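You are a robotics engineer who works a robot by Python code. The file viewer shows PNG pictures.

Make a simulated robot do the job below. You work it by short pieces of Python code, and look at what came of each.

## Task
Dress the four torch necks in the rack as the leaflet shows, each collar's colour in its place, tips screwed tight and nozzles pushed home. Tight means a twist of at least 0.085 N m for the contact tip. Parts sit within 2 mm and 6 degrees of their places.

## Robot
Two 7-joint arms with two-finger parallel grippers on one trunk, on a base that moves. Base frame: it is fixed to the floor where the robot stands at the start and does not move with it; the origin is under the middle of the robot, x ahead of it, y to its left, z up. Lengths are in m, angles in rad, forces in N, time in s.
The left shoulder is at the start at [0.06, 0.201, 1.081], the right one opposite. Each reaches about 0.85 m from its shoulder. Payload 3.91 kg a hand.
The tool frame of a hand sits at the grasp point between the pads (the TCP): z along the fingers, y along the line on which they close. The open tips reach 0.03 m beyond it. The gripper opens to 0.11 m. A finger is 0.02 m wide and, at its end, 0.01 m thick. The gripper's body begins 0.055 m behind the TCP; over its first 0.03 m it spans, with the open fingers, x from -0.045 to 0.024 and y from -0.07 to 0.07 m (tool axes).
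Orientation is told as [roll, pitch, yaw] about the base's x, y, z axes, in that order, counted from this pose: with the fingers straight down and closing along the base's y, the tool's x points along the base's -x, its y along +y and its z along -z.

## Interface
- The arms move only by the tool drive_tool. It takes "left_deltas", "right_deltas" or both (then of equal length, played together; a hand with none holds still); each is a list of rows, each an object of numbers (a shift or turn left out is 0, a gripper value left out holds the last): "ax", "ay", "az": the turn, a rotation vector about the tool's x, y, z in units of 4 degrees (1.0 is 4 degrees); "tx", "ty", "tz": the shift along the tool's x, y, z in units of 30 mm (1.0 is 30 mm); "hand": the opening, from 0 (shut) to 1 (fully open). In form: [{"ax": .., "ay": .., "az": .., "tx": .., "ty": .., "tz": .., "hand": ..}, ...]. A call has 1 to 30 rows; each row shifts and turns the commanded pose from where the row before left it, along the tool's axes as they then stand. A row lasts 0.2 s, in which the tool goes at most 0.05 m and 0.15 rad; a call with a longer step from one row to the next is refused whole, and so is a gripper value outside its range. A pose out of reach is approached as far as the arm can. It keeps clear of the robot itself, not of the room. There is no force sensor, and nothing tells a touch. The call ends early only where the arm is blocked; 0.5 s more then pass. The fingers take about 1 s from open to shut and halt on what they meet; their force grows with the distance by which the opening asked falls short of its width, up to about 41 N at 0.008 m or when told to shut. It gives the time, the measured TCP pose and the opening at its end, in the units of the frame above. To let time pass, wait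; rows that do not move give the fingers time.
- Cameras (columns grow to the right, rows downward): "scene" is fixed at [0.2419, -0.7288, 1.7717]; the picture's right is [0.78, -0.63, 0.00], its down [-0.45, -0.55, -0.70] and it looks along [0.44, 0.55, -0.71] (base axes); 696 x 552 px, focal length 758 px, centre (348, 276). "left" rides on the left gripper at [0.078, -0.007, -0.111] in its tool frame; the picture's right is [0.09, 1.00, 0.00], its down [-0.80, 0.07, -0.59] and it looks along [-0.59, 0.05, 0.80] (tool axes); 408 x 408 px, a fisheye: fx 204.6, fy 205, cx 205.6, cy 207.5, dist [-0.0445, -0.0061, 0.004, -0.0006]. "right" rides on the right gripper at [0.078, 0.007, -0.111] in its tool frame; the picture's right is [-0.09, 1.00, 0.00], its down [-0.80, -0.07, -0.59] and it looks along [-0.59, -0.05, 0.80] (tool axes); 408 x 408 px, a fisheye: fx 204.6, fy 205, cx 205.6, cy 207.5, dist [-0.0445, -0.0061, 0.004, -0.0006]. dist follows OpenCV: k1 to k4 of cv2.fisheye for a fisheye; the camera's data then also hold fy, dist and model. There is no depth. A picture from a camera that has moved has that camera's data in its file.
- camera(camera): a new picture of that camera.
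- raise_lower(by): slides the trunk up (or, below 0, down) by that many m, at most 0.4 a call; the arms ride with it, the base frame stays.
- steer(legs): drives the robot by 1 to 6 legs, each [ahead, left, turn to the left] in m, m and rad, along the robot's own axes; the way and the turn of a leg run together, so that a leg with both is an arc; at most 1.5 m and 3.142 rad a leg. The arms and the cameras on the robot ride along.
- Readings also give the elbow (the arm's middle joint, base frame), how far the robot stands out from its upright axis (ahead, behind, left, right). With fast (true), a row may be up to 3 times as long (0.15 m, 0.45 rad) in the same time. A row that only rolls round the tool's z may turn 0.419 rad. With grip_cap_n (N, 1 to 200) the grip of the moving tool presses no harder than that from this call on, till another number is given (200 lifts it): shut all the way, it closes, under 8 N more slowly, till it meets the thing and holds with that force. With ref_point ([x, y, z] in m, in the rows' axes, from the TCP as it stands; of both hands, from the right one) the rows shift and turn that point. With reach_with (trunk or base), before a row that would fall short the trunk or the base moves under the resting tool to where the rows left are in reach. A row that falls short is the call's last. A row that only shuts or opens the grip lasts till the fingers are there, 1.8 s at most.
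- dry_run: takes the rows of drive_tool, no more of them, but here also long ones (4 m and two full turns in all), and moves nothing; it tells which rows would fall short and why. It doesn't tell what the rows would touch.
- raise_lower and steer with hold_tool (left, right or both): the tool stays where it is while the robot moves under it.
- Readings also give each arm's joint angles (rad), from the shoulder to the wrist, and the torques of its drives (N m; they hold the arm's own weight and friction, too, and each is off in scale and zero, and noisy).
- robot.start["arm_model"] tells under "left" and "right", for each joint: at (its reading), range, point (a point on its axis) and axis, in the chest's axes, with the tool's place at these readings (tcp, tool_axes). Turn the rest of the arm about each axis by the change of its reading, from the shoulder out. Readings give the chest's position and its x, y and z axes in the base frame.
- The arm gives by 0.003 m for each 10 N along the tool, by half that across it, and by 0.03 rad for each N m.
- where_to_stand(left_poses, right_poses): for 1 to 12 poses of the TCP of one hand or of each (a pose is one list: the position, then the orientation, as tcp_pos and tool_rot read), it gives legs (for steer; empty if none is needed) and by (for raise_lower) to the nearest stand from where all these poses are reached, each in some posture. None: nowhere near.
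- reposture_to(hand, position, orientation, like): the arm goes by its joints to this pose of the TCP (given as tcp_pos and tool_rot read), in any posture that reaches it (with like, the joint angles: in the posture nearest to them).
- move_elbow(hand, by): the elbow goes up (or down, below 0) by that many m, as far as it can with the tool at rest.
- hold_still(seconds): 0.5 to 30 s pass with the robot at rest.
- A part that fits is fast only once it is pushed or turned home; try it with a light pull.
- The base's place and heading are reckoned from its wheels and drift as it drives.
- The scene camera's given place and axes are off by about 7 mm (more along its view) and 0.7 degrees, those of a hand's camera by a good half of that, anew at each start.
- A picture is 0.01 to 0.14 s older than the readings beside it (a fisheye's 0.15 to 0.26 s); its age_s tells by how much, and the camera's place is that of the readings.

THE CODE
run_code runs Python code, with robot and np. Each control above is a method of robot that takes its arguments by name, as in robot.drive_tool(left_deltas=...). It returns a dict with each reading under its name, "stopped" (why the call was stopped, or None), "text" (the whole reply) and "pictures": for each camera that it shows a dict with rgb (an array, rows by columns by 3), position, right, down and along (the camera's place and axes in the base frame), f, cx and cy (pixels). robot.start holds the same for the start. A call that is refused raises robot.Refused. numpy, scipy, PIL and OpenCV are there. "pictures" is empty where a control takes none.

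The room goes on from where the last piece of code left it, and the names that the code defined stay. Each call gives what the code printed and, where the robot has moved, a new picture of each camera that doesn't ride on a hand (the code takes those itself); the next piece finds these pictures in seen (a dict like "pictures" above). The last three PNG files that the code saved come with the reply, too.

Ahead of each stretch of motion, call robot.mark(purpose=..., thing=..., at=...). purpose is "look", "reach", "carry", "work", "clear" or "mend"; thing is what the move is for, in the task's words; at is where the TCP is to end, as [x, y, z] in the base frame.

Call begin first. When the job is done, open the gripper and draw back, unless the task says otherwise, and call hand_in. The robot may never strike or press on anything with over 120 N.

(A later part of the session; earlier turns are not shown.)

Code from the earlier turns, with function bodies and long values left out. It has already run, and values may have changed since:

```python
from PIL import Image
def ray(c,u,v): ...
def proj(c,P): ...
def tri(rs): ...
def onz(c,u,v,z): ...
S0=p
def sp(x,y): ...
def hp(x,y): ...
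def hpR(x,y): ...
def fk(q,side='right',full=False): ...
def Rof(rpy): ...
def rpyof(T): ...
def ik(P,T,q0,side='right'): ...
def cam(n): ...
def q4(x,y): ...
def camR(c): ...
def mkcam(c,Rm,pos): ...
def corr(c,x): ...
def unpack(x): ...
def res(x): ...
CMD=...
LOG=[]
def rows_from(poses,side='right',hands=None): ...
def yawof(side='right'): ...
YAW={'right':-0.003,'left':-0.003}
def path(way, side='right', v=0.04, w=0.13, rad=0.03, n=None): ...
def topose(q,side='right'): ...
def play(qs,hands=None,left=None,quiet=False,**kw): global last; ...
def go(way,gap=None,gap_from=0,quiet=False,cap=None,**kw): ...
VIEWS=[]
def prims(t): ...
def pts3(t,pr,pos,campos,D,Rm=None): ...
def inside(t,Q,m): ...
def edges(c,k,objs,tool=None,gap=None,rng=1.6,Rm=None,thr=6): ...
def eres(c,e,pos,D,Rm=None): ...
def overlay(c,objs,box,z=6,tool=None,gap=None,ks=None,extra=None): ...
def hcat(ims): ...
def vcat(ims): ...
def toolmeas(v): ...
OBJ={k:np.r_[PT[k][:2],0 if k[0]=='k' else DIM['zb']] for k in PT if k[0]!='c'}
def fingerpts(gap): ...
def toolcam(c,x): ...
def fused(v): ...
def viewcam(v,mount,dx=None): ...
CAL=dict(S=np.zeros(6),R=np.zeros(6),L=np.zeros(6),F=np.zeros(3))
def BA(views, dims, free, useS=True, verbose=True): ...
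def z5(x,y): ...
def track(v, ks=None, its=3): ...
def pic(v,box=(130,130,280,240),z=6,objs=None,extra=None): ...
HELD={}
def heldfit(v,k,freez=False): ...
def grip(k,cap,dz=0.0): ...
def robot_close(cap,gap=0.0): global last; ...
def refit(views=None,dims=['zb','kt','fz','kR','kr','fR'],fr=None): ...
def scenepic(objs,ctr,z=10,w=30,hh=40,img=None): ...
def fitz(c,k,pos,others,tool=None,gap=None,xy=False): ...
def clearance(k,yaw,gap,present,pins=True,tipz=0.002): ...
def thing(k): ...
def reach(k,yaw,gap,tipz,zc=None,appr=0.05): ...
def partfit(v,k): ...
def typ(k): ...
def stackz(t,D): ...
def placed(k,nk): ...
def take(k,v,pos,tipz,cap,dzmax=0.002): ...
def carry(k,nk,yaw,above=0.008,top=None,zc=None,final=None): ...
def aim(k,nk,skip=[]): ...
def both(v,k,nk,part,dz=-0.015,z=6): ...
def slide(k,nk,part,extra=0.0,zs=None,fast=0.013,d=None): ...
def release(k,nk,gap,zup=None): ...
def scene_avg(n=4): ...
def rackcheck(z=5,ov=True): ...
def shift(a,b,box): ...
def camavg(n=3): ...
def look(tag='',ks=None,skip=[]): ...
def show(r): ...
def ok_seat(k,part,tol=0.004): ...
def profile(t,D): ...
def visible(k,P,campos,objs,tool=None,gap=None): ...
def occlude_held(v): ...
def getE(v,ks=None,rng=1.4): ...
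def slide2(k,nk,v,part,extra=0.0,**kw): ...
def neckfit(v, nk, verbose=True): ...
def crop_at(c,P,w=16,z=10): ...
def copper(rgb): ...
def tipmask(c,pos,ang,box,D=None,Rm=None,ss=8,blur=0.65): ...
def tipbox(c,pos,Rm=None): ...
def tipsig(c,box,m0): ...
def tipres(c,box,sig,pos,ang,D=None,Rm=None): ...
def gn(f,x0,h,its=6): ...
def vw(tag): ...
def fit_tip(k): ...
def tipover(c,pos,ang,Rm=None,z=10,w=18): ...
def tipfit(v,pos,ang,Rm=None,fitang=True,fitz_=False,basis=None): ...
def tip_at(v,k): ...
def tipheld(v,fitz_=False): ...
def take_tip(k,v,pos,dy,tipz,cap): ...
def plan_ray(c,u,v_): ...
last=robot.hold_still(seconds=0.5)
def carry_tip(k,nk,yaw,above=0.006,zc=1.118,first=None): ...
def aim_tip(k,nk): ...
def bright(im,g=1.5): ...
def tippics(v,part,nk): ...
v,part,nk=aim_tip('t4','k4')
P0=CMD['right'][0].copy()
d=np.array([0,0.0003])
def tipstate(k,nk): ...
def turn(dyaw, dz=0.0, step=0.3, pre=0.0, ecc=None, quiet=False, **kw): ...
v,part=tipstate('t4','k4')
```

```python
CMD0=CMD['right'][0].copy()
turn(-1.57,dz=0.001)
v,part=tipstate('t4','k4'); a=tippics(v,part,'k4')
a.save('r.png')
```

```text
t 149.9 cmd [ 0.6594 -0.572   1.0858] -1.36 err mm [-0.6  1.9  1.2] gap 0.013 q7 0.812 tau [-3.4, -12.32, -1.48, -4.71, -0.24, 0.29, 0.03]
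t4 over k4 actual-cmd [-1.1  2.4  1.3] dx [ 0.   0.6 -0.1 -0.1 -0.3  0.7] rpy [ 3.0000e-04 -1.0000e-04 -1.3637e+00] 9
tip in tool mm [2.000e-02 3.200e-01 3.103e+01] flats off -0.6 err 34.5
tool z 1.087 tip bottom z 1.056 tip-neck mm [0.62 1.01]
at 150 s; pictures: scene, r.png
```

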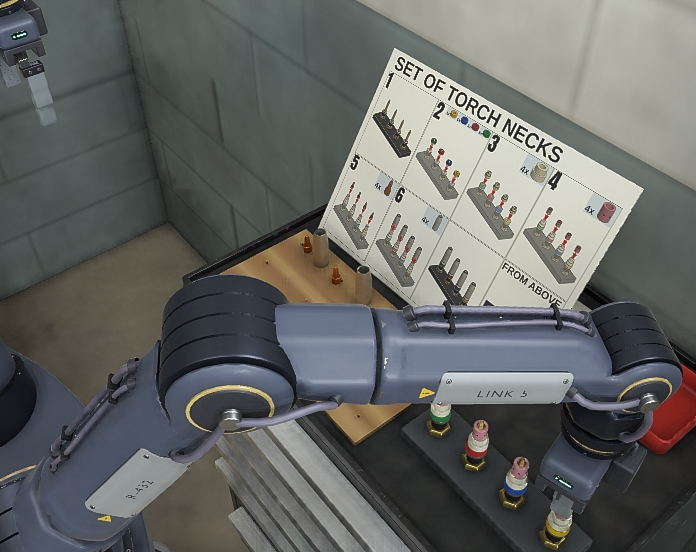

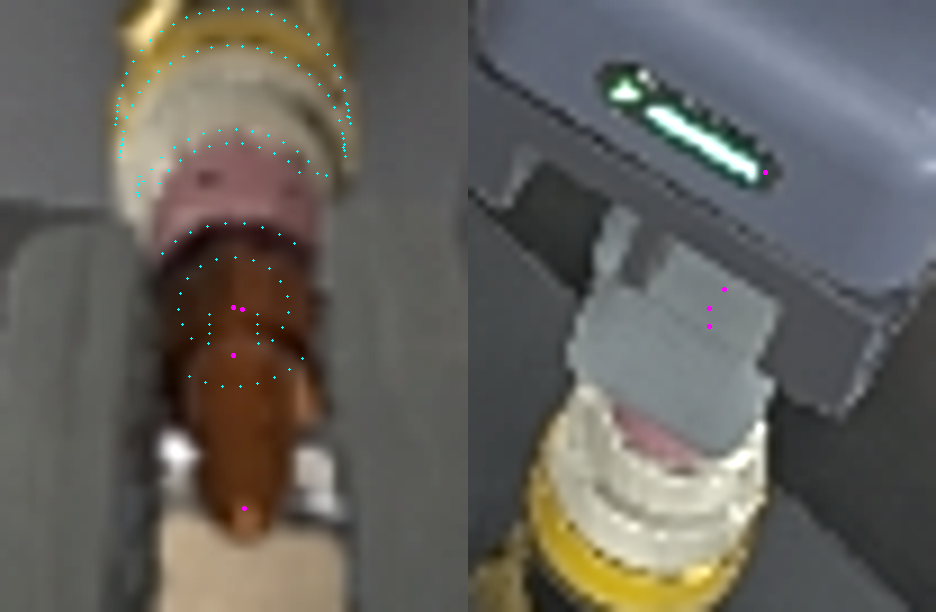

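```python
turn(-1.92,dz=0.0005)
v,part=tipstate('t4','k4'); a=tippics(v,part,'k4')
a.save('r.png')
```

```text
t 151.6 cmd [ 0.6599 -0.5722  1.0853] -3.28 err mm [-1.4  2.3  1.7] gap 0.013 q7 2.604 tau [-3.86, -11.31, -2.26, -4.82, -0.16, 0.19, 0.02]
t4 over k4 actual-cmd [-1.9  1.7  1.8] dx [-0.7 -0.4 -0.4  0.5  0.1  1.6] rpy [-6.0000e-04  1.5000e-03  3.0036e+00] 15
tip in tool mm [-4.800e-01  3.000e-02  3.103e+01] flats off 2.6 err 21.9
tool z 1.087 tip bottom z 1.056 tip-neck mm [-0.49  0.02]
at 152 s; pictures: scene, r.png
```

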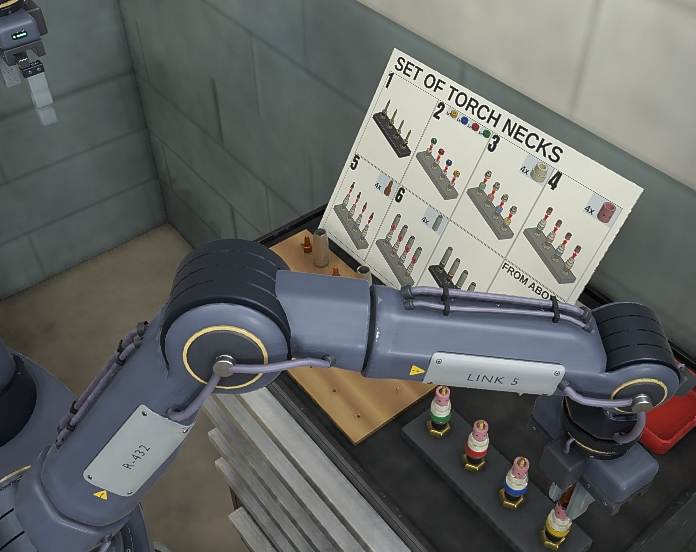

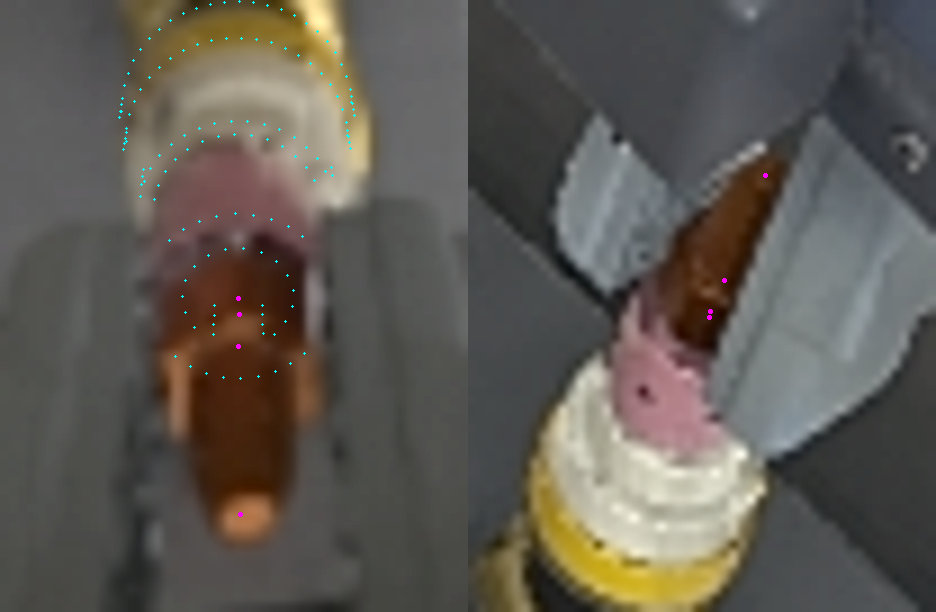

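```python
def rewind(dyaw,C,dz,cap,gap=0.022):
    P0=CMD['right'][0].copy(); y0=YAW['right']; qs=[np.r_[P0,y0]]; hs=[gap]
    n=int(np.ceil(abs(dyaw)/0.40+0.7)); w=np.ones(n); w[0]=0.7; w[-1]=0.6; tgt=np.r_[C,P0[2]+dz]
    for i,s_ in enumerate(np.cumsum(w)/w.sum()):
        qs.append(np.r_[P0+(tgt-P0)*min(1,(i+1)/4),y0+s_*dyaw]); hs.append(gap)
    qs.append(qs[-1].copy()); hs.append(0.0)
    return qs,hs
qs,hs=rewind(np.radians(300),np.array([0.6594,-0.5724]),0.002,16)
try:
    play(qs,hs,grip_cap_n=16)
except robot.Refused as e: print('refused',e)
HELD['p']=np.array([0,0,0.0315])
v,part=tipstate('t4','k4'); a=tippics(v,part,'k4'); a.save('r.png')
```

```text
t 156.5 cmd [ 0.6594 -0.5724  1.0873] 1.956 err mm [-1.   2.4  0. ] gap 0.0124 q7 -2.325 tau [-3.2, -16.48, 0.63, -5.96, -0.28, 0.11, 0.0]
t4 over k4 actual-cmd [-0.8  2.   0.7] dx [ 0.2  0.7  0.1  0.3  0.  -0. ] rpy [ 0.0047 -0.0026  1.9581] 3
tip in tool mm [3.00e-02 2.00e-01 3.15e+01] flats off 0.0 err 21.0
tool z 1.0879 tip bottom z 1.0564 tip-neck mm [0.27 0.01]
at 156 s; pictures: scene, r.png
```

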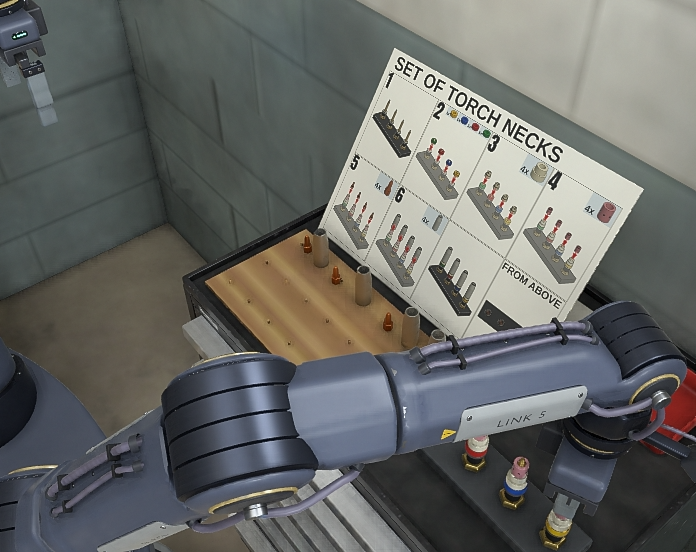

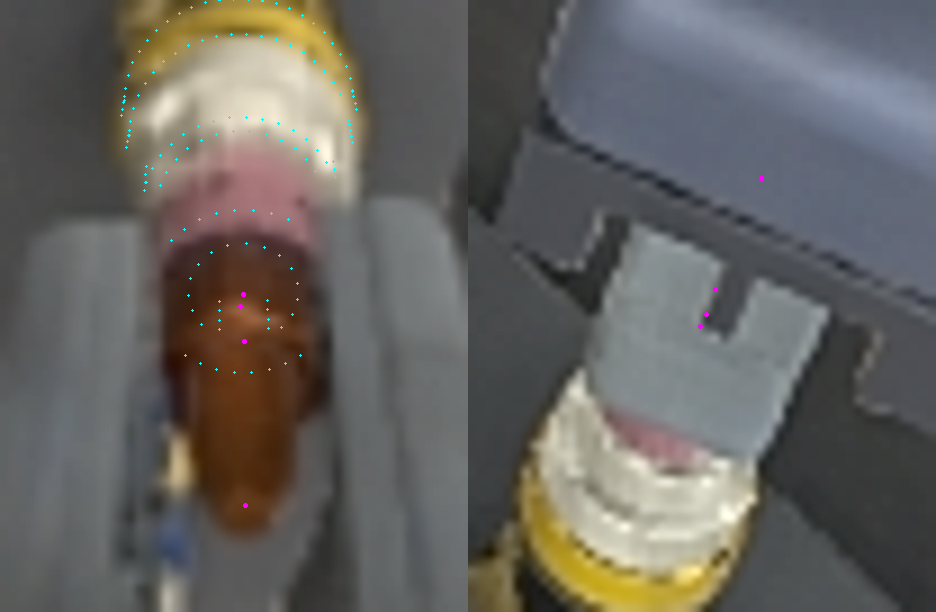

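```python
turn(0.21-YAW['right'],dz=0.0012)
v,part=tipstate('t4','k4'); a=tippics(v,part,'k4'); a.save('r.png')
def apex_scene(nk,img=None):
    Sc=corr(scene_avg(4) if img is None else img,CAL['S']); pos=np.r_[OBJ[nk][:2],1.055]
    b=tipbox(Sc,pos+[0,0,0.003]); u,w=proj(Sc,pos+[0,0,0.017])[0]; b[3]=int(w)
    sg=np.clip((copper(Sc['rgb'][b[1]:b[3],b[0]:b[2]])+20)/60,0,1)
    x,e=gn(lambda x: (tipmask(Sc,pos+[x[0]*0.78,-x[0]*0.63,x[1]],0,b)-sg).ravel(),[0,0],[2e-4,4e-4],5)
    return pos[2]+x[1],x[0],e
print(apex_scene('k4'))
```

```text
t 158.3 cmd [ 0.6594 -0.5724  1.0861] 0.21 err mm [-1.3  2.5  0.9] gap 0.0124 q7 -0.66 tau [-3.18, -14.49, -0.43, -5.3, -0.18, 0.08, -0.01]
t4 over k4 actual-cmd [-1.9  2.4  1.3] dx [ 0.1 -0.   0.1 -0.2 -0.1  1.6] rpy [-0.0012 -0.0008  0.2093] 14
tip in tool mm [-0.14 -0.04 31.5 ] flats off -0.1 err 19.7
tool z 1.0873 tip bottom z 1.0558 tip-neck mm [-0.27  0.48]
(np.float64(1.0537120209314228), np.float64(0.00019913517574405892), np.float64(5.7030436571422625))
at 158 s; pictures: scene, r.png
```

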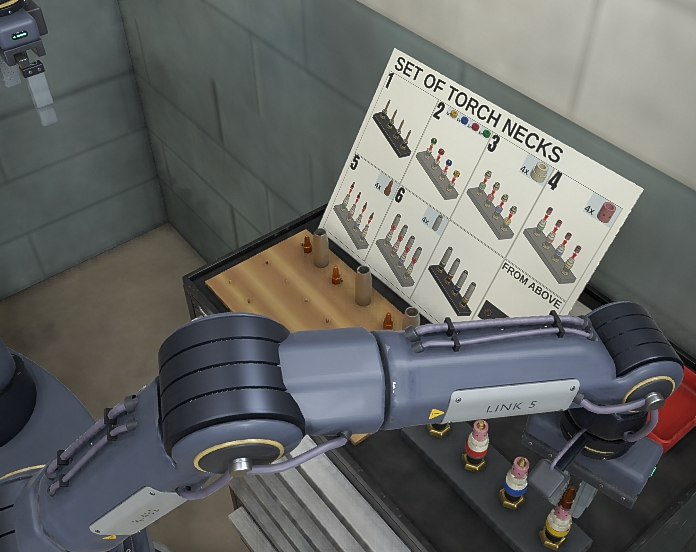

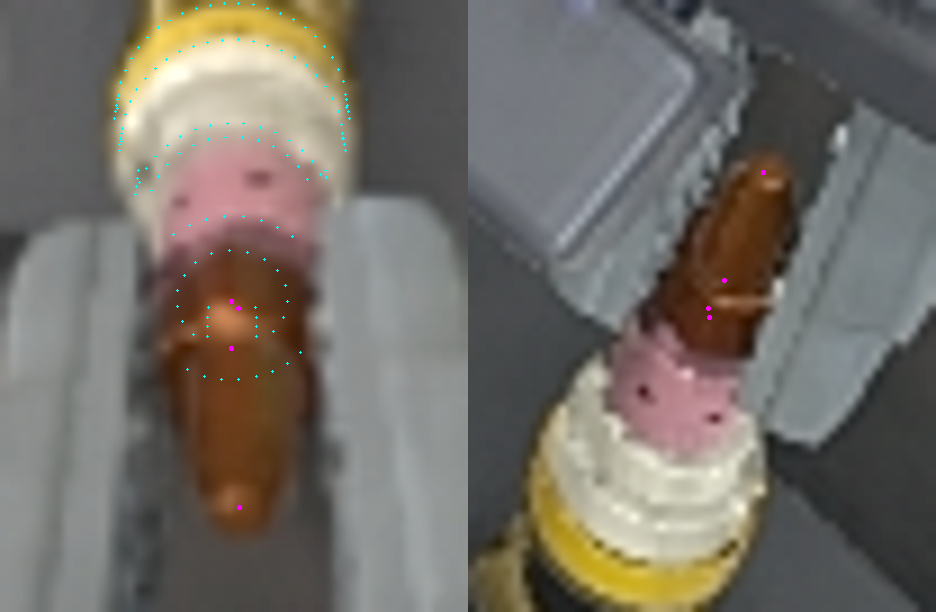

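```python
tv=[q for q in VIEWS if q['tag']=='t4 over k4']; print([round(q['yaw'],2) for q in tv])
va=[q for q in tv if abs(q['yaw']-0.21)<0.01]
c,(P,T)=viewcam(va[0],CAL['R']); u,w=proj(c,np.r_[OBJ['k4'][:2],1.0855])[0]; u=int(u);w=int(w); u2,w2=proj(c,np.r_[OBJ['k4'][:2]+[-0.008,0],1.045])[0].astype(int)
s1=shift(va[0]['c']['rgb'],va[1]['c']['rgb'],(u-5,w-5,u+6,w+7)); s2=shift(va[0]['c']['rgb'],va[1]['c']['rgb'],(u2-9,w2-20,u2+10,w2+4))
pz=(proj(c,np.r_[OBJ['k4'][:2],1.0865])-proj(c,np.r_[OBJ['k4'][:2],1.0855]))[0]; print('apex',s1,'stack',s2,'px per mm up',pz)
turn(-1.745,dz=0.0004)
v,part=tipstate('t4','k4'); a=tippics(v,part,'k4'); a.save('r.png')
```

```text
[np.float64(2.3), np.float64(2.3), np.float64(2.3), np.float64(0.21), np.float64(-1.36), np.float64(-3.28), np.float64(1.96), np.float64(0.21)]
apex [-0.39661607 -0.68237814] stack [0.1350138  0.00362093] px per mm up [0.00711703 0.86900585]
t 160.0 cmd [ 0.6594 -0.5724  1.0857] -1.535 err mm [-1.2  2.6  1.1] gap 0.0124 q7 0.983 tau [-3.55, -12.95, -1.56, -5.73, -0.31, 0.32, 0.03]
t4 over k4 actual-cmd [-1.5  2.7  1.9] dx [ 0.3 -0.   0.6  0.2 -0.3  0.1] rpy [ 4.300e-03  2.000e-04 -1.535e+00] 11
tip in tool mm [ 0.49  0.38 31.5 ] flats off 1.9 err 39.9
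tool z 1.0875 tip bottom z 1.056 tip-neck mm [0.41 1.29]
at 160 s; pictures: scene, r.png
```

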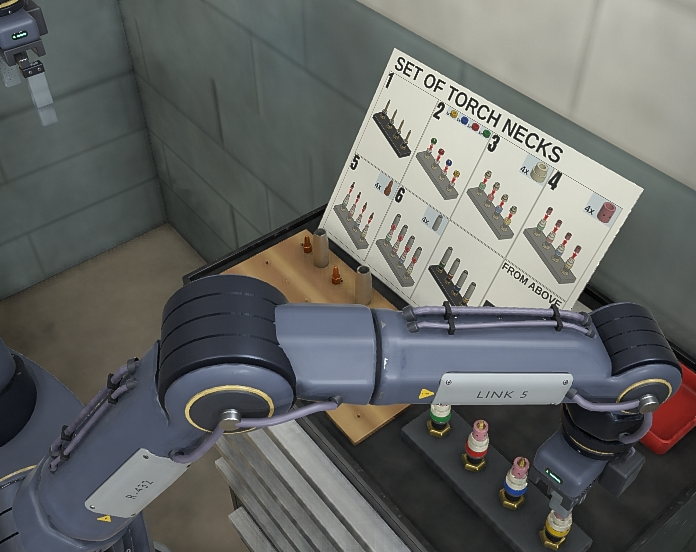

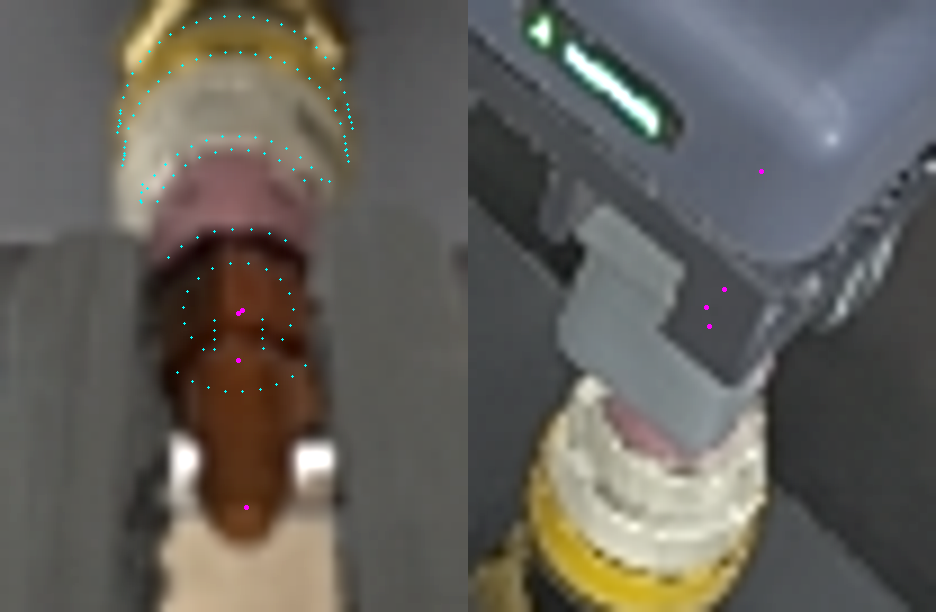

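```python
turn(-3.28-YAW['right'],dz=0.0003)
v,part=tipstate('t4','k4'); a=tippics(v,part,'k4'); a.save('r.png')
```

```text
t 161.7 cmd [ 0.6594 -0.5724  1.0854] -3.28 err mm [-1.   2.4  1.1] gap 0.0124 q7 2.604 tau [-4.24, -11.92, -2.0, -5.56, -0.19, 0.15, 0.01]
t4 over k4 actual-cmd [-0.9  2.5  1.6] dx [ 0.1  0.1  0.   0.2  0.4 -0.9] rpy [-2.3000e-03 -2.3000e-03  2.9991e+00] 15
tip in tool mm [-0.5   0.09 31.5 ] flats off 12.1 err 23.0
tool z 1.0869 tip bottom z 1.0554 tip-neck mm [-0.05  0.64]
at 162 s; pictures: scene, r.png
```

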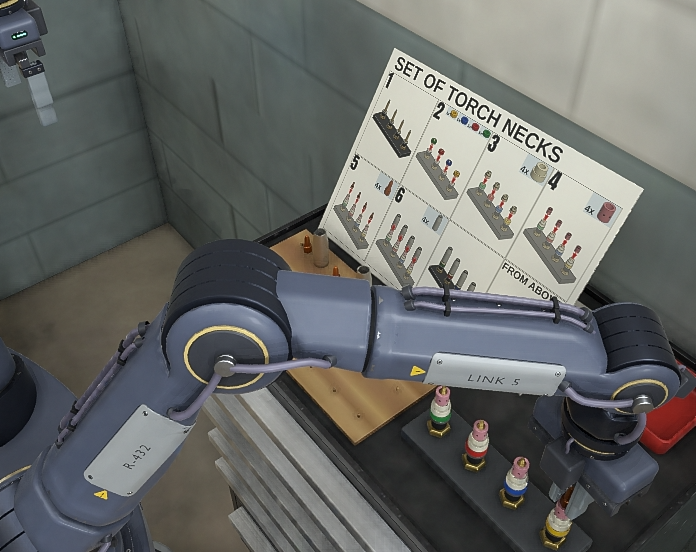

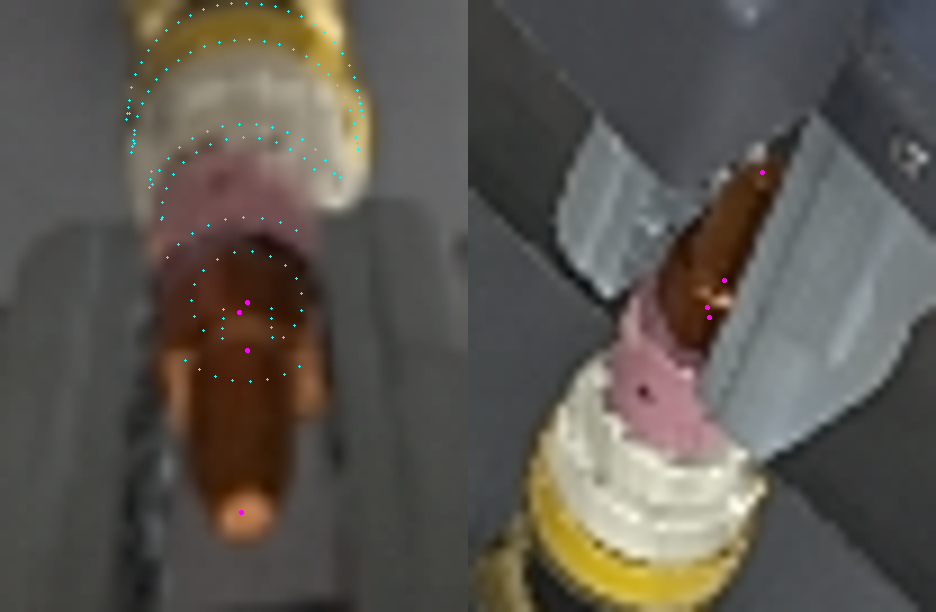

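```python
qs,hs=rewind(np.radians(300),np.array([0.6594,-0.5726]),0.0016,16)
play(qs,hs,grip_cap_n=16)
va=look('t4 regrip')
turn(0.21-YAW['right'],dz=0.001)
v,part=tipstate('t4','k4'); a=tippics(v,part,'k4'); a.save('r.png'); print(apex_scene('k4'))
va=[q for q in VIEWS if q['tag']=='t4 over k4' and abs(q['yaw']-0.21)<0.01]
print(shift(va[0]['c']['rgb'],va[2]['c']['rgb'],(u-5,w-5,u+6,w+7)),shift(va[0]['c']['rgb'],va[2]['c']['rgb'],(u2-9,w2-20,u2+10,w2+4)))
hcat([bright(overlay(q['c'],{},(185,150,225,215),10),1.3) for q in va]).save('r2.png')
```

```text
t 167.0 cmd [ 0.6594 -0.5726  1.087 ] 1.956 err mm [-0.5  1.2  1.1] gap 0.0129 q7 -2.327 tau [-3.81, -16.61, 0.66, -5.14, -0.11, 0.68, 0.05]
t4 regrip actual-cmd [-0.8  2.   0.9] dx [-0.1  0.3  0.1  0.2  0.3  0.3] rpy [-1.2000e-03 -5.0000e-04  1.9592e+00] 5
t 168.7 cmd [ 0.6594 -0.5726  1.086 ] 0.21 err mm [-2.   2.3  0.9] gap 0.0129 q7 -0.67 tau [-3.8, -13.91, -0.51, -5.67, -0.13, 0.26, 0.03]
t4 over k4 actual-cmd [-2.6  2.6  1.1] dx [-0.4  0.4 -1.  -1.1 -0.3  2.9] rpy [ 0.0015 -0.0016  0.2174] 15
tip in tool mm [-2.00e-02 -7.00e-02  3.15e+01] flats off -0.7 err 22.4
tool z 1.087 tip bottom z 1.0555 tip-neck mm [-1.08  0.52]
(np.float64(1.0530983485996235), np.float64(0.00010886096797525137), np.float64(5.129134926220541))
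[ 0.00351494 -0.90661318] [-0.20209295  0.2046963 ]
at 169 s; pictures: scene, r.png, r2.png
```

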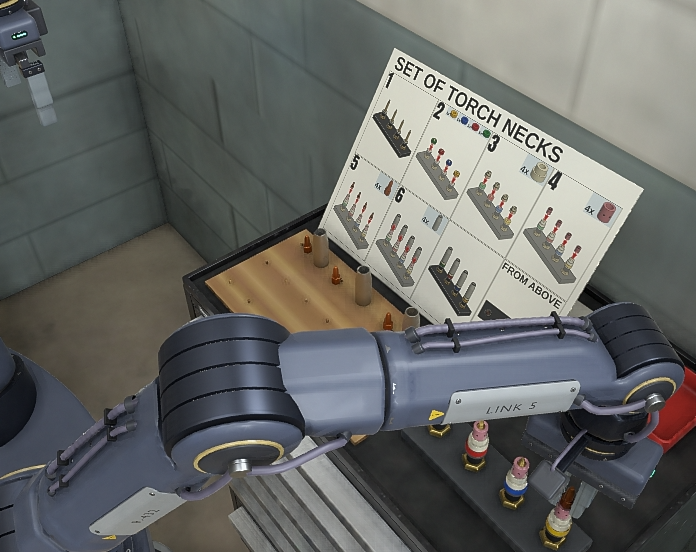

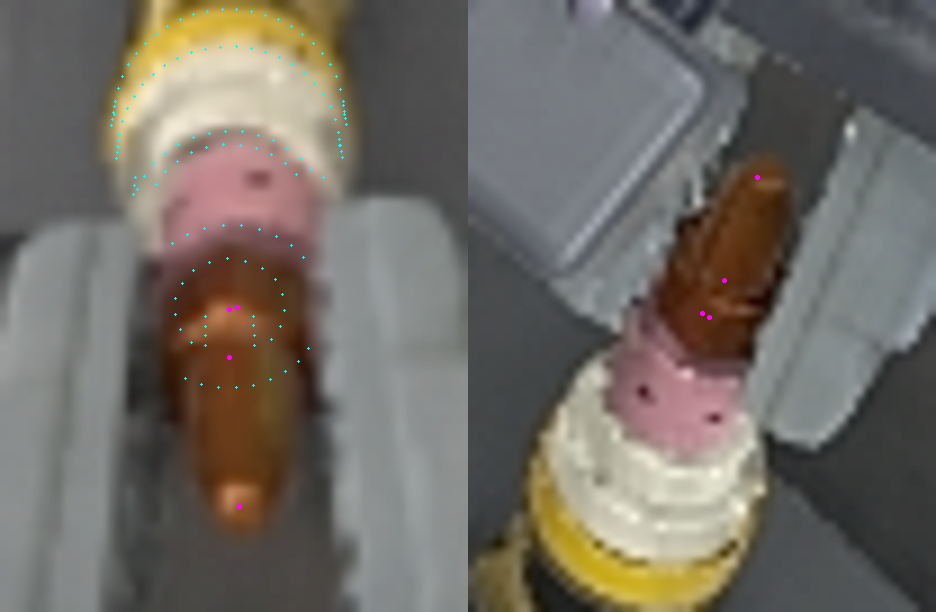

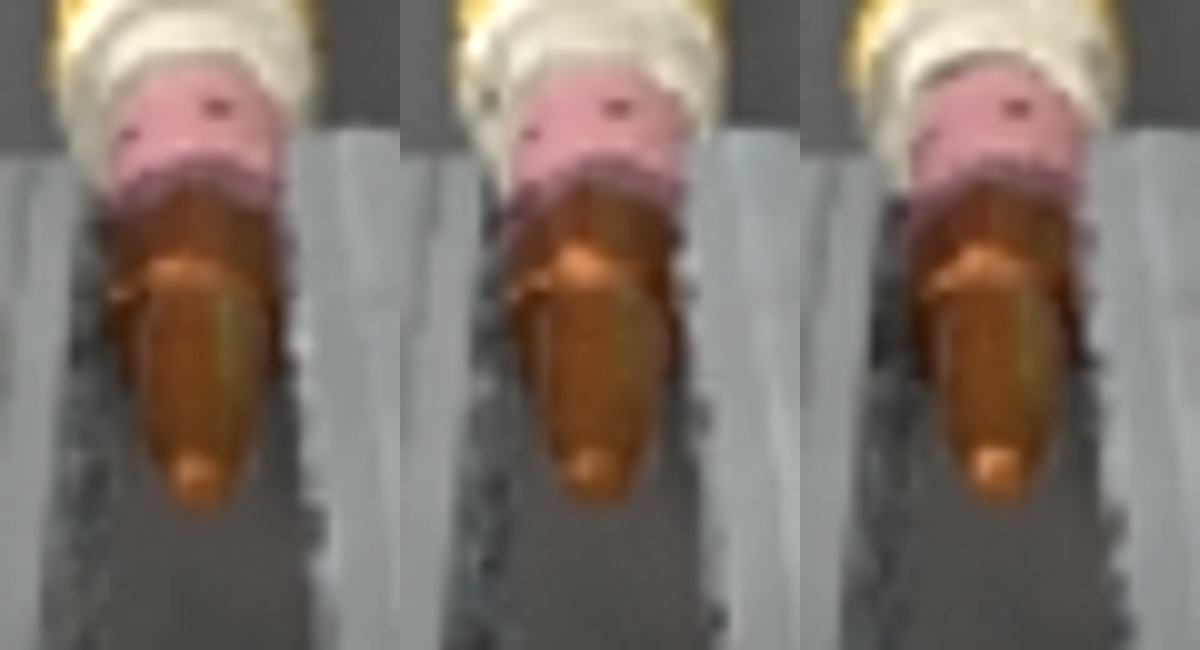

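```python
def tp(v): return bright(overlay(v['c'],{},(185,150,225,215),8),1.5)
turn(-1.745,dz=0.0003)
v=look('t4 over k4'); print(last['right_tool_rot']); hcat([tp(q) for q in VIEWS if q['tag']=='t4 over k4' and -1.6<q['yaw']<-1.3]).save('r.png')
```

```text
t 170.6 cmd [ 0.6594 -0.5726  1.0857] -1.535 err mm [-1.6  2.8  1. ] gap 0.0129 q7 0.983 tau [-3.58, -13.73, -1.45, -5.12, -0.33, 0.22, 0.04]
t4 over k4 actual-cmd [-1.8  3.3  2.1] dx [-0.6 -0.4  0.4 -0.1 -0.2  2.7] rpy [ 0.0018  0.004  -1.5344] 10
[0.003, 0.004, -1.538]
at 171 s; pictures: scene, r.png
```

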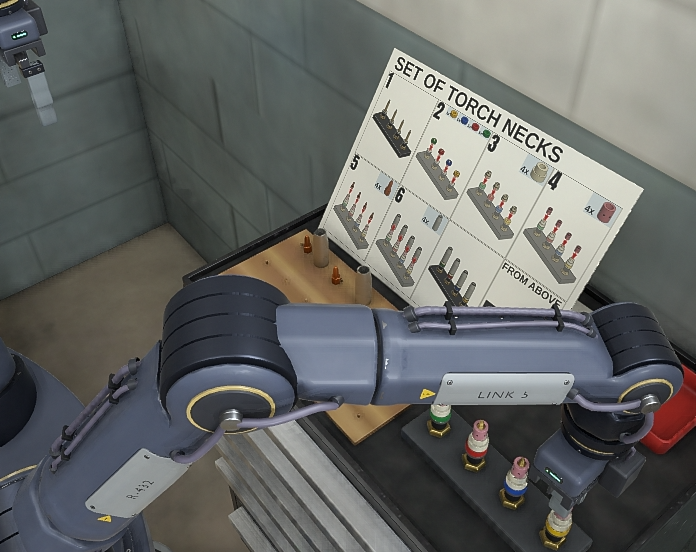

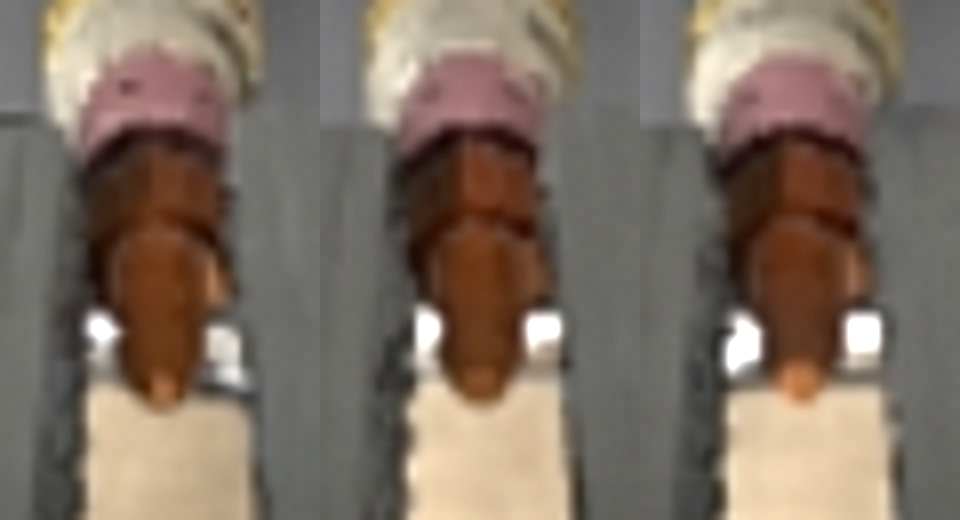

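```python
turn(-3.28-YAW['right'],dz=0.0003)
v=look('t4 over k4'); print(last['right_tool_rot']); hcat([tp(q) for q in VIEWS if q['tag']=='t4 over k4' and q['yaw']<-3.2]).save('r.png')
```

```text
t 172.3 cmd [ 0.6594 -0.5726  1.0854] -3.28 err mm [-0.4  2.8  2.7] gap 0.0128 q7 2.601 tau [-4.35, -12.06, -2.21, -5.56, -0.16, 0.15, 0.06]
t4 over k4 actual-cmd [-1.4  2.9  1.1] dx [-0.7  0.3 -1.3  0.9  0.2  3.6] rpy [ 1.2000e-03 -3.3000e-03  3.0099e+00] 15
[0.001, -0.005, 3.007]
at 172 s; pictures: scene, r.png
```

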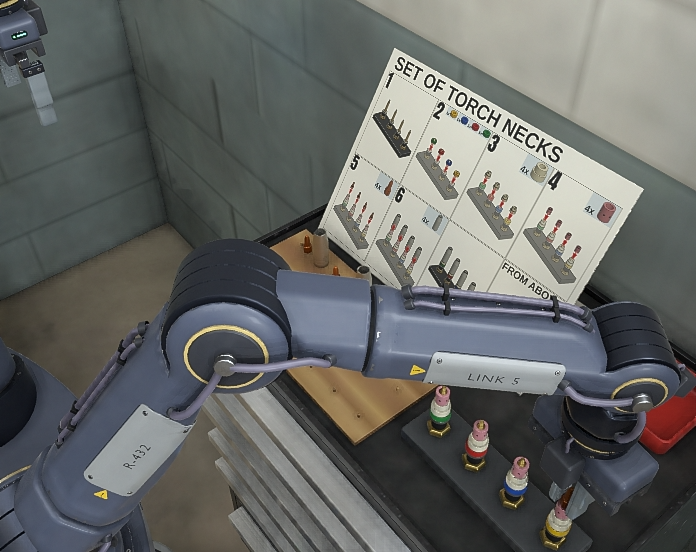

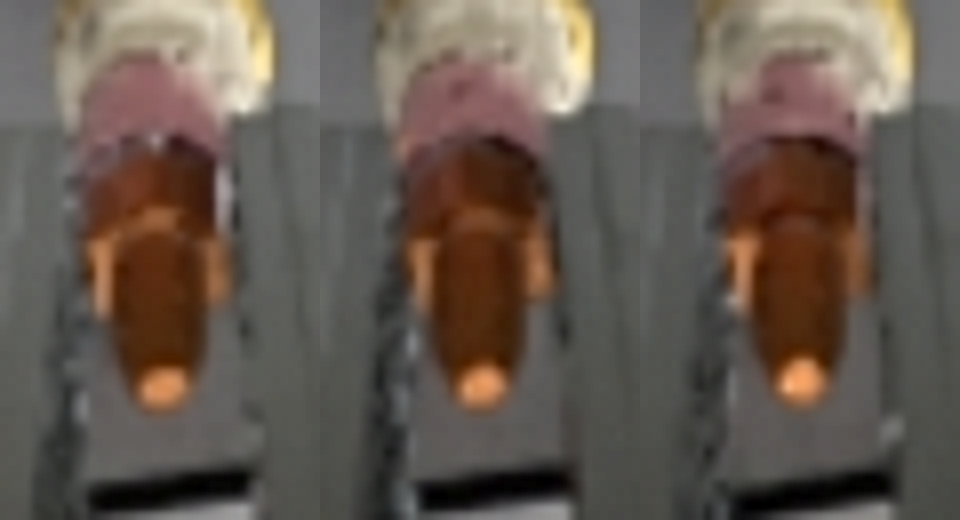

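```python
qs,hs=rewind(np.radians(300),np.array([0.6594,-0.5730]),0.0014,16)
play(qs,hs,grip_cap_n=16)
v=look('t4 regrip')
turn(0.21-YAW['right'],dz=0.0008)
v=look('t4 over k4'); print(last['right_tool_rot'],apex_scene('k4'))
va=[q for q in VIEWS if q['tag']=='t4 over k4' and abs(q['yaw']-0.21)<0.01]
print(shift(va[0]['c']['rgb'],va[-1]['c']['rgb'],(u-5,w-5,u+6,w+7)),shift(va[0]['c']['rgb'],va[-1]['c']['rgb'],(u2-9,w2-20,u2+10,w2+4)))
hcat([tp(q) for q in va]+[bright(scenepic({},np.r_[OBJ['k4'][:2],1.06],z=10,w=18,hh=26),1.3)]).save('r.png')
```

```text
t 177.1 cmd [ 0.6594 -0.573   1.0868] 1.956 err mm [-1.2  2.4  0.8] gap 0.0133 q7 -2.332 tau [-3.31, -16.0, 0.64, -6.36, -0.27, 0.08, 0.01]
t4 regrip actual-cmd [-0.9  2.4  0.7] dx [ 0.5 -0.1 -0.2 -0.1  0.   0.4] rpy [-1.1000e-03 -2.6000e-03  1.9616e+00] 5
t 179.0 cmd [ 0.6594 -0.573   1.086 ] 0.21 err mm [-1.9  3.4  2. ] gap 0.0133 q7 -0.665 tau [-3.64, -14.49, -0.36, -5.43, -0.18, 0.1, 0.05]
t4 over k4 actual-cmd [-2.3  2.8  0.9] dx [ 0.1  0.7 -1.3 -1.8 -0.   5.3] rpy [0.0003 0.001  0.2141] 15
[0.002, 0.003, 0.21] (np.float64(1.0523595516026092), np.float64(0.0002545677294336336), np.float64(4.458758629369264))
[ 2.45433157 -0.79555122] [-0.49138624  0.65762774]
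at 179 s; pictures: scene, r.png
```

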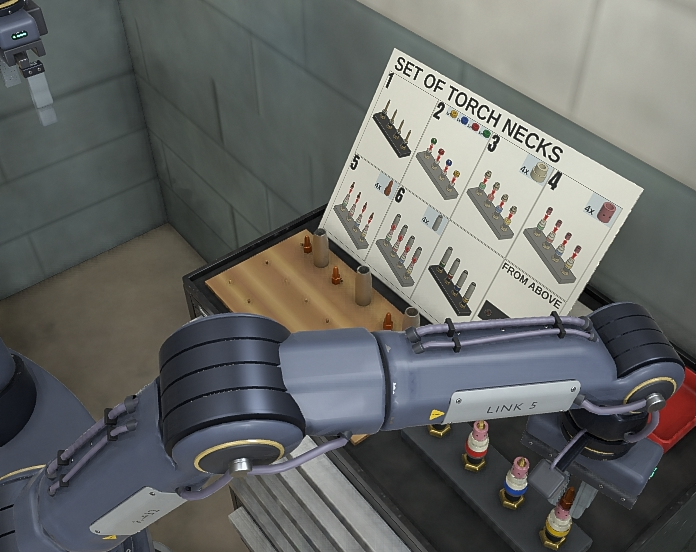

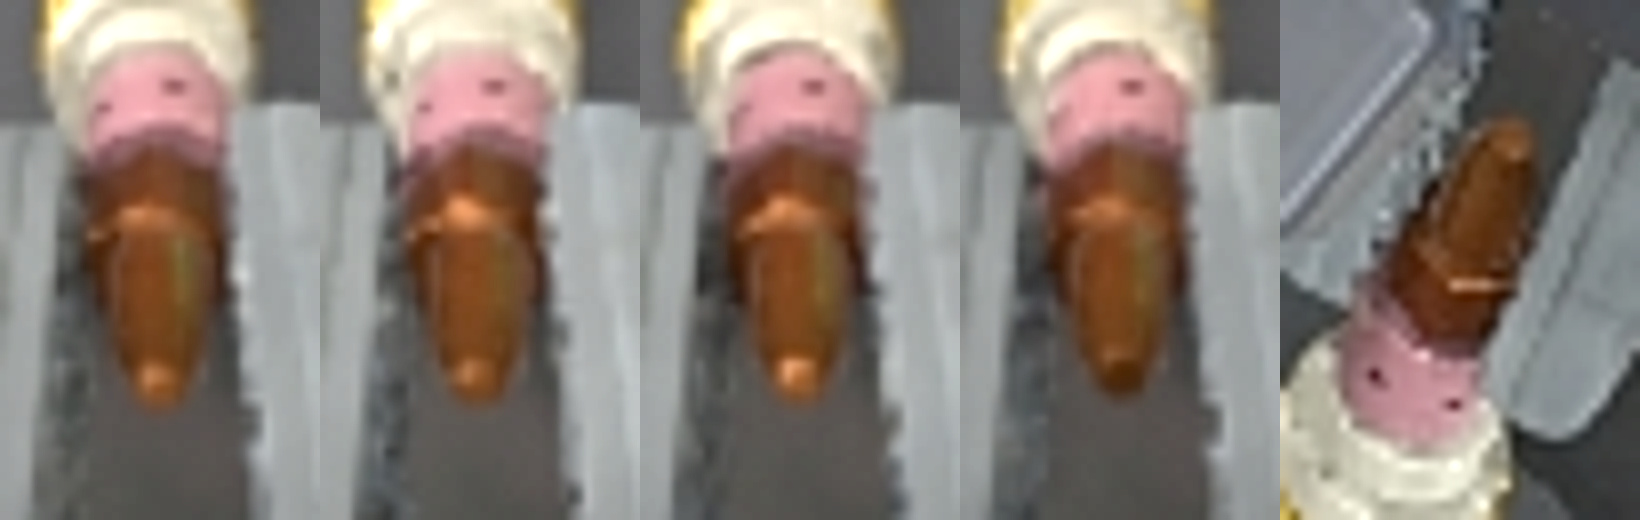

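```python
s=scene_avg(6)
BOX=dict(nut1=(426,432,452,440),nut2=(461,463,488,474),nut3=(499,499,520,511),nut4=(539,541,567,551),rackedge=(440,465,460,490),rackc=(398,422,412,442),board=(345,430,368,448))
for k,b in BOX.items(): print(k,shift(S0['rgb'],s['rgb'],b).round(2),end='; ')
print()
for q in va:
    c,(P,T)=viewcam(q,CAL['R']); print([((P_-q['cmd'][0])*1e3).round(1).tolist() for P_,_ in toolmeas(q)],q['cmd'][0].round(4),[round(rpyof(T_)[2],4) for _,T_ in toolmeas(q)],q['r']['robot x, y, heading'],q['r']['chest position'])
for q in va[1:]:
    print('k3 shift',shift(va[0]['c']['rgb'],q['c']['rgb'],(270,135,305,175)).round(2),'far',shift(va[0]['c']['rgb'],q['c']['rgb'],(150,60,260,100)).round(2),shift(va[0]['c']['rgb'],q['c']['rgb'],(100,100,160,170)).round(2))
hcat([overlay(va[0]['c'],{},(60,40,380,240),2),pic(va[-1],(60,40,380,240),3)]).save('r.png')
```

```text
nut1 [0.15 0.06]; nut2 [0.1  0.01]; nut3 [-0.07  0.18]; nut4 [ 0.03 -0.02]; rackedge [-0.07 -0.12]; rackc [-4.8  -5.38]; board [1.25 0.54]; 
[[-0.8, 1.9, 0.5], [-1.3, 1.1, 1.6], [-4.2, 2.9, 1.9]] [ 0.6593 -0.5724  1.0868] [np.float64(0.212), np.float64(0.2108), np.float64(0.2104)] [0.1676, -0.083, -0.008] [0.1696, -0.0807, 1.0806]
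[[-1.3, 2.5, 0.9], [-1.9, 1.9, 1.0], [-3.7, 3.5, 2.0]] [ 0.6594 -0.5724  1.0861] [np.float64(0.208), np.float64(0.2068), np.float64(0.2085)] [0.1676, -0.083, -0.008] [0.1695, -0.0808, 1.0809]
[[-2.0, 2.3, 0.9], [-1.2, 1.2, 3.2], [-4.7, 4.0, 2.2]] [ 0.6594 -0.5726  1.086 ] [np.float64(0.214), np.float64(0.214), np.float64(0.2156)] [0.1676, -0.083, -0.008] [0.169, -0.0805, 1.0807]
[[-1.9, 3.4, 2.0], [-1.6, 0.0, 2.1], [-5.0, 3.4, 2.7]] [ 0.6594 -0.573   1.086 ] [np.float64(0.21), np.float64(0.208), np.float64(0.2085)] [0.1676, -0.083, -0.008] [0.169, -0.0805, 1.0807]
k3 shift [0.6  0.31] far [ 0.43 -0.1 ] [ 0.47 -0.35]
k3 shift [ 0.52 -1.15] far [-0.95  0.23] [0.05 0.77]
k3 shift [ 1.12 -3.05] far [-2.66  2.09] [0.39 2.56]
at 179 s; pictures: r.png
```

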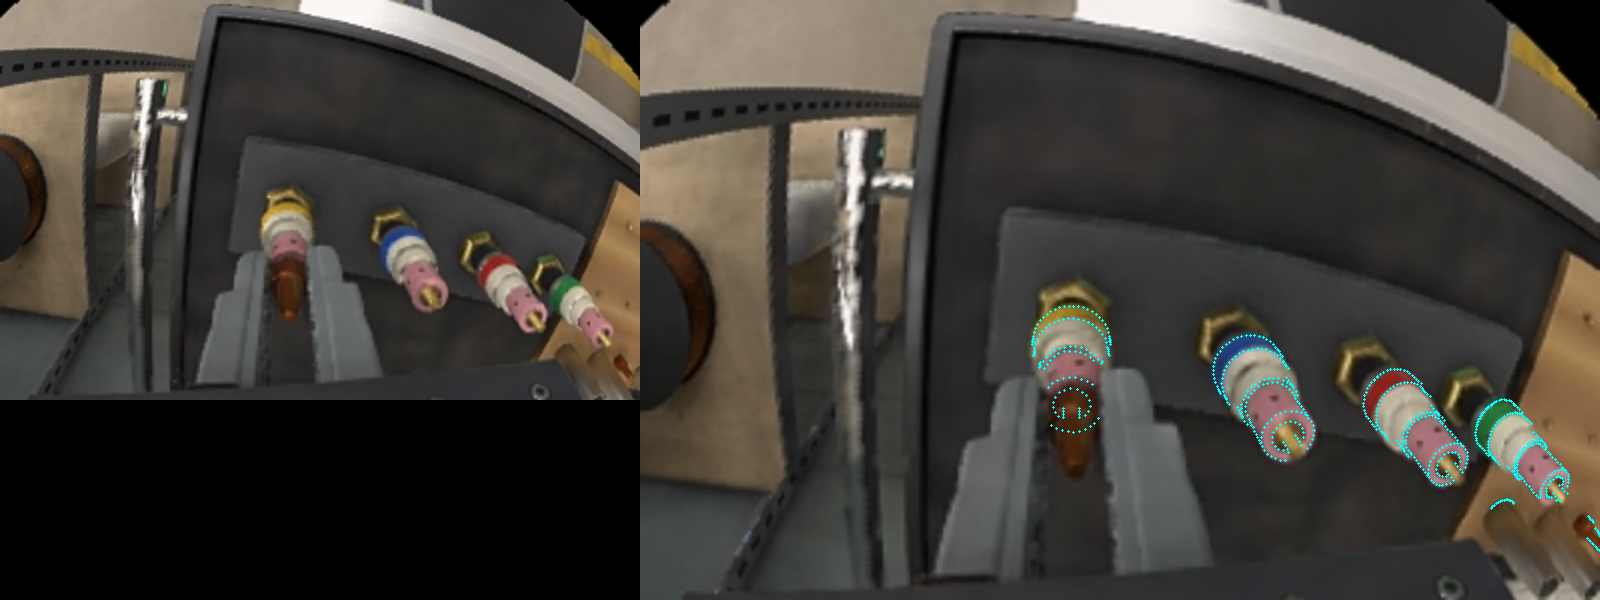

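```python
last=robot.hold_still(seconds=0.5); show(last); print(last['right_tool_rot'])
v=look('t4 over k4')
print('k3 shift',shift(va[0]['c']['rgb'],v['c']['rgb'],(270,135,305,175)).round(2),shift(va[0]['c']['rgb'],v['c']['rgb'],(100,100,160,170)).round(2),[q['c']['age_s'] for q in va+[v]])
```

```text
t 179.5 cmd [ 0.6594 -0.573   1.086 ] 0.21 err mm [-1.9  3.4  2. ] gap 0.0133 q7 -0.667 tau [-2.97, -14.45, -0.2, -5.32, -0.24, 0.18, -0.05]
[0.002, 0.003, 0.212]
t4 over k4 actual-cmd [-1.8  2.8  0.8] dx [ 0.6  0.6 -1.4 -0.5  0.2 -0.6] rpy [0.0013 0.001  0.2108] 15
k3 shift [ 1.31 -3.59] [0.43 2.8 ] [0.176, 0.181, 0.152, 0.156, 0.165]
at 179 s; pictures: scene
```

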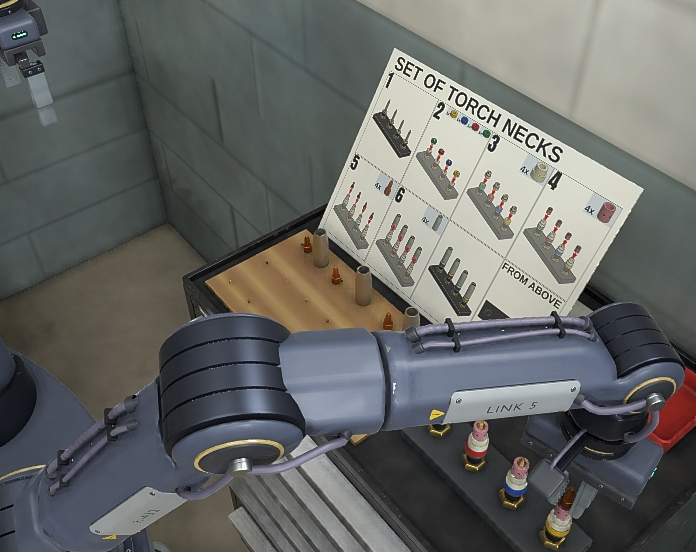

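```python
turn(-1.745,dz=0.0003)
v=look('t4 over k4'); print(last['right_tool_rot']); hcat([tp(q) for q in VIEWS if q['tag']=='t4 over k4' and -1.6<q['yaw']<-1.3]).save('r.png')
```

```text
t 181.5 cmd [ 0.6594 -0.573   1.0857] -1.535 err mm [-0.4  2.6  1. ] gap 0.0127 q7 0.984 tau [-3.84, -14.25, -1.37, -6.41, -0.41, 0.24, 0.05]
t4 over k4 actual-cmd [-1.2  3.4  2. ] dx [0.2 0.1 0.9 0.8 0.2 2.6] rpy [-0.0052 -0.     -1.5337] 10
[-0.006, 0.0, -1.536]
at 181 s; pictures: scene, r.png
```

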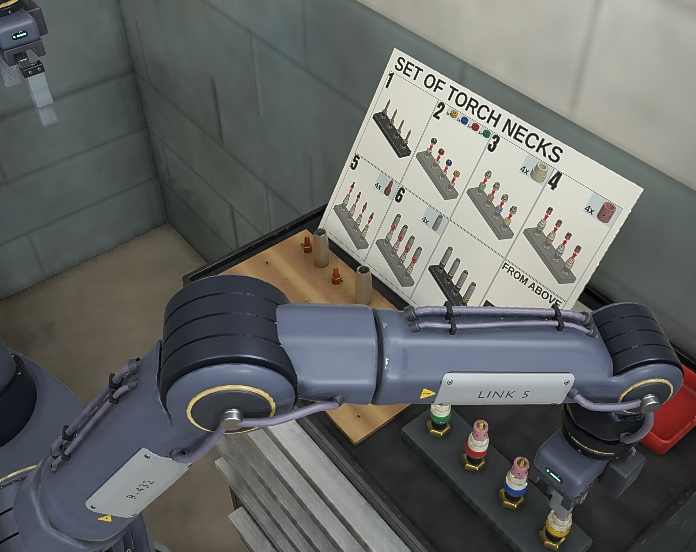

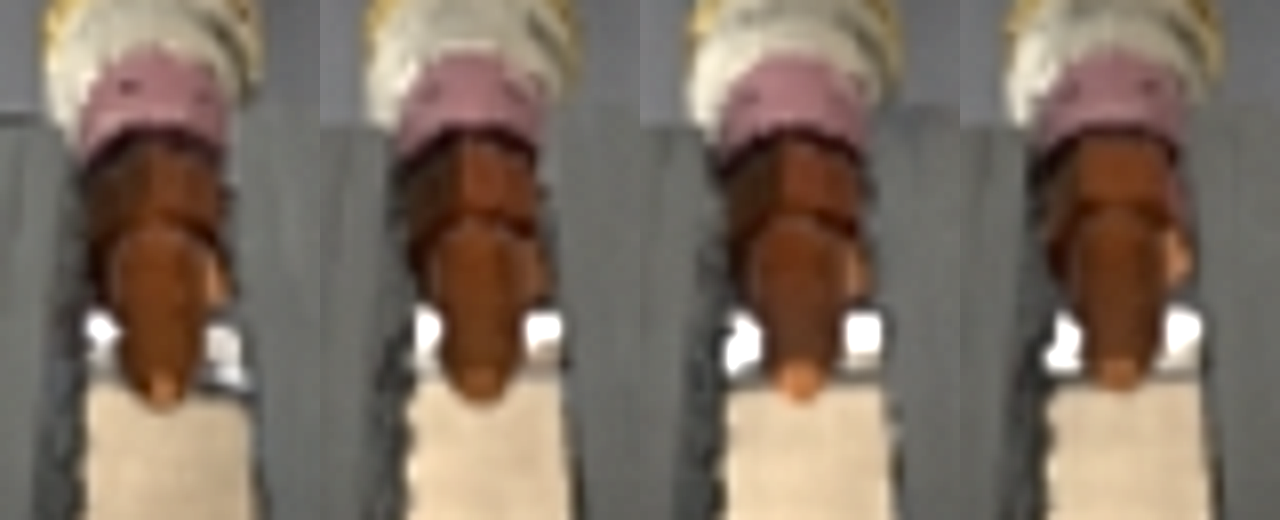

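```python
def tau7(n=6):
    global last
    t=[]
    for i in range(n): last=robot.hold_still(seconds=0.5); t.append(last['right_joint torques'][6])
    print('tau7',t,'mean',round(np.mean(t),3)); return t
free7=[r_['right_joint torques'][6] for q_,r_ in LOG[:80]]; print('free mean',np.mean(free7).round(3),'sd',np.std(free7).round(3))
tau7(5)
v=look('t4 over k4'); VA=v; tp(v).save('r.png')
```

```text
free mean 0.021 sd 0.034
tau7 [-0.08, 0.0, -0.02, 0.0, -0.05] mean -0.03
t4 over k4 actual-cmd [-1.3  3.3  1.8] dx [-0.2  0.1  0.5 -0.   0.   0.8] rpy [-3.9000e-03 -2.0000e-04 -1.5317e+00] 11
at 184 s; pictures: scene, r.png
```

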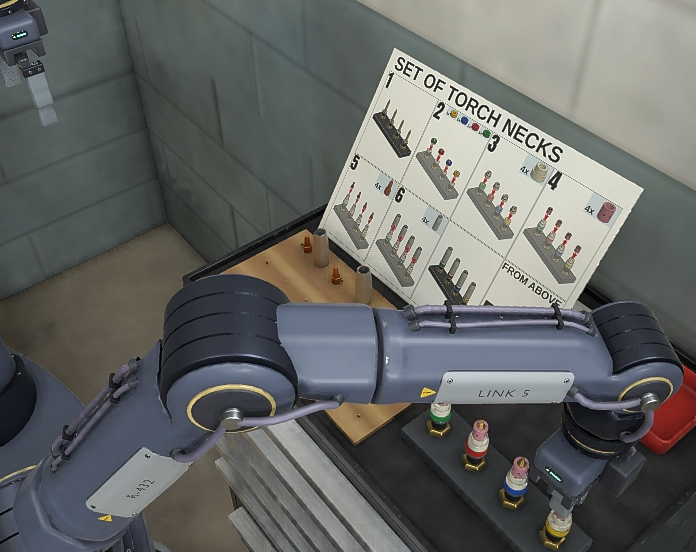

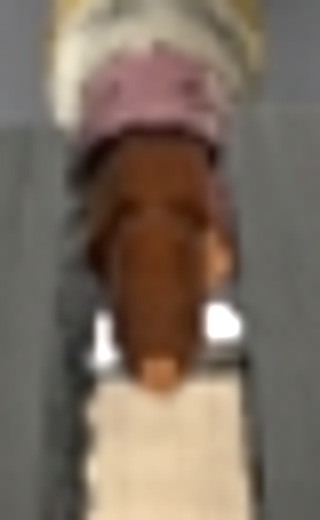

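```python
P0=CMD['right'][0].copy(); y0=YAW['right']
qs=[np.r_[P0,y0]]+[np.r_[P0,y0-a] for a in (0.1,0.3,0.5,0.7,0.785)]
play(qs,[0.0]*len(qs),grip_cap_n=200); print(last['right_tool_rot'])
tau7(3)
v=look('t4 over k4'); VB=v; hcat([tp(VA),tp(v)]).resize((960,780),Image.BICUBIC).save('r.png')
```

```text
t 185.6 cmd [ 0.6594 -0.573   1.0857] -2.32 err mm [-0.4  2.4  0.9] gap 0.0121 q7 1.712 tau [-3.79, -14.52, -1.9, -6.5, -0.3, 0.03, 0.04]
[-0.004, 0.003, -2.32]
tau7 [-0.05, -0.01, 0.02] mean -0.013
t4 over k4 actual-cmd [-0.9  3.2  1.4] dx [ 0.1  0.5  0.1 -0.1  0.3 -0.3] rpy [-4.0000e-03  1.0000e-03 -2.3171e+00] 14
at 187 s; pictures: scene, r.png
```

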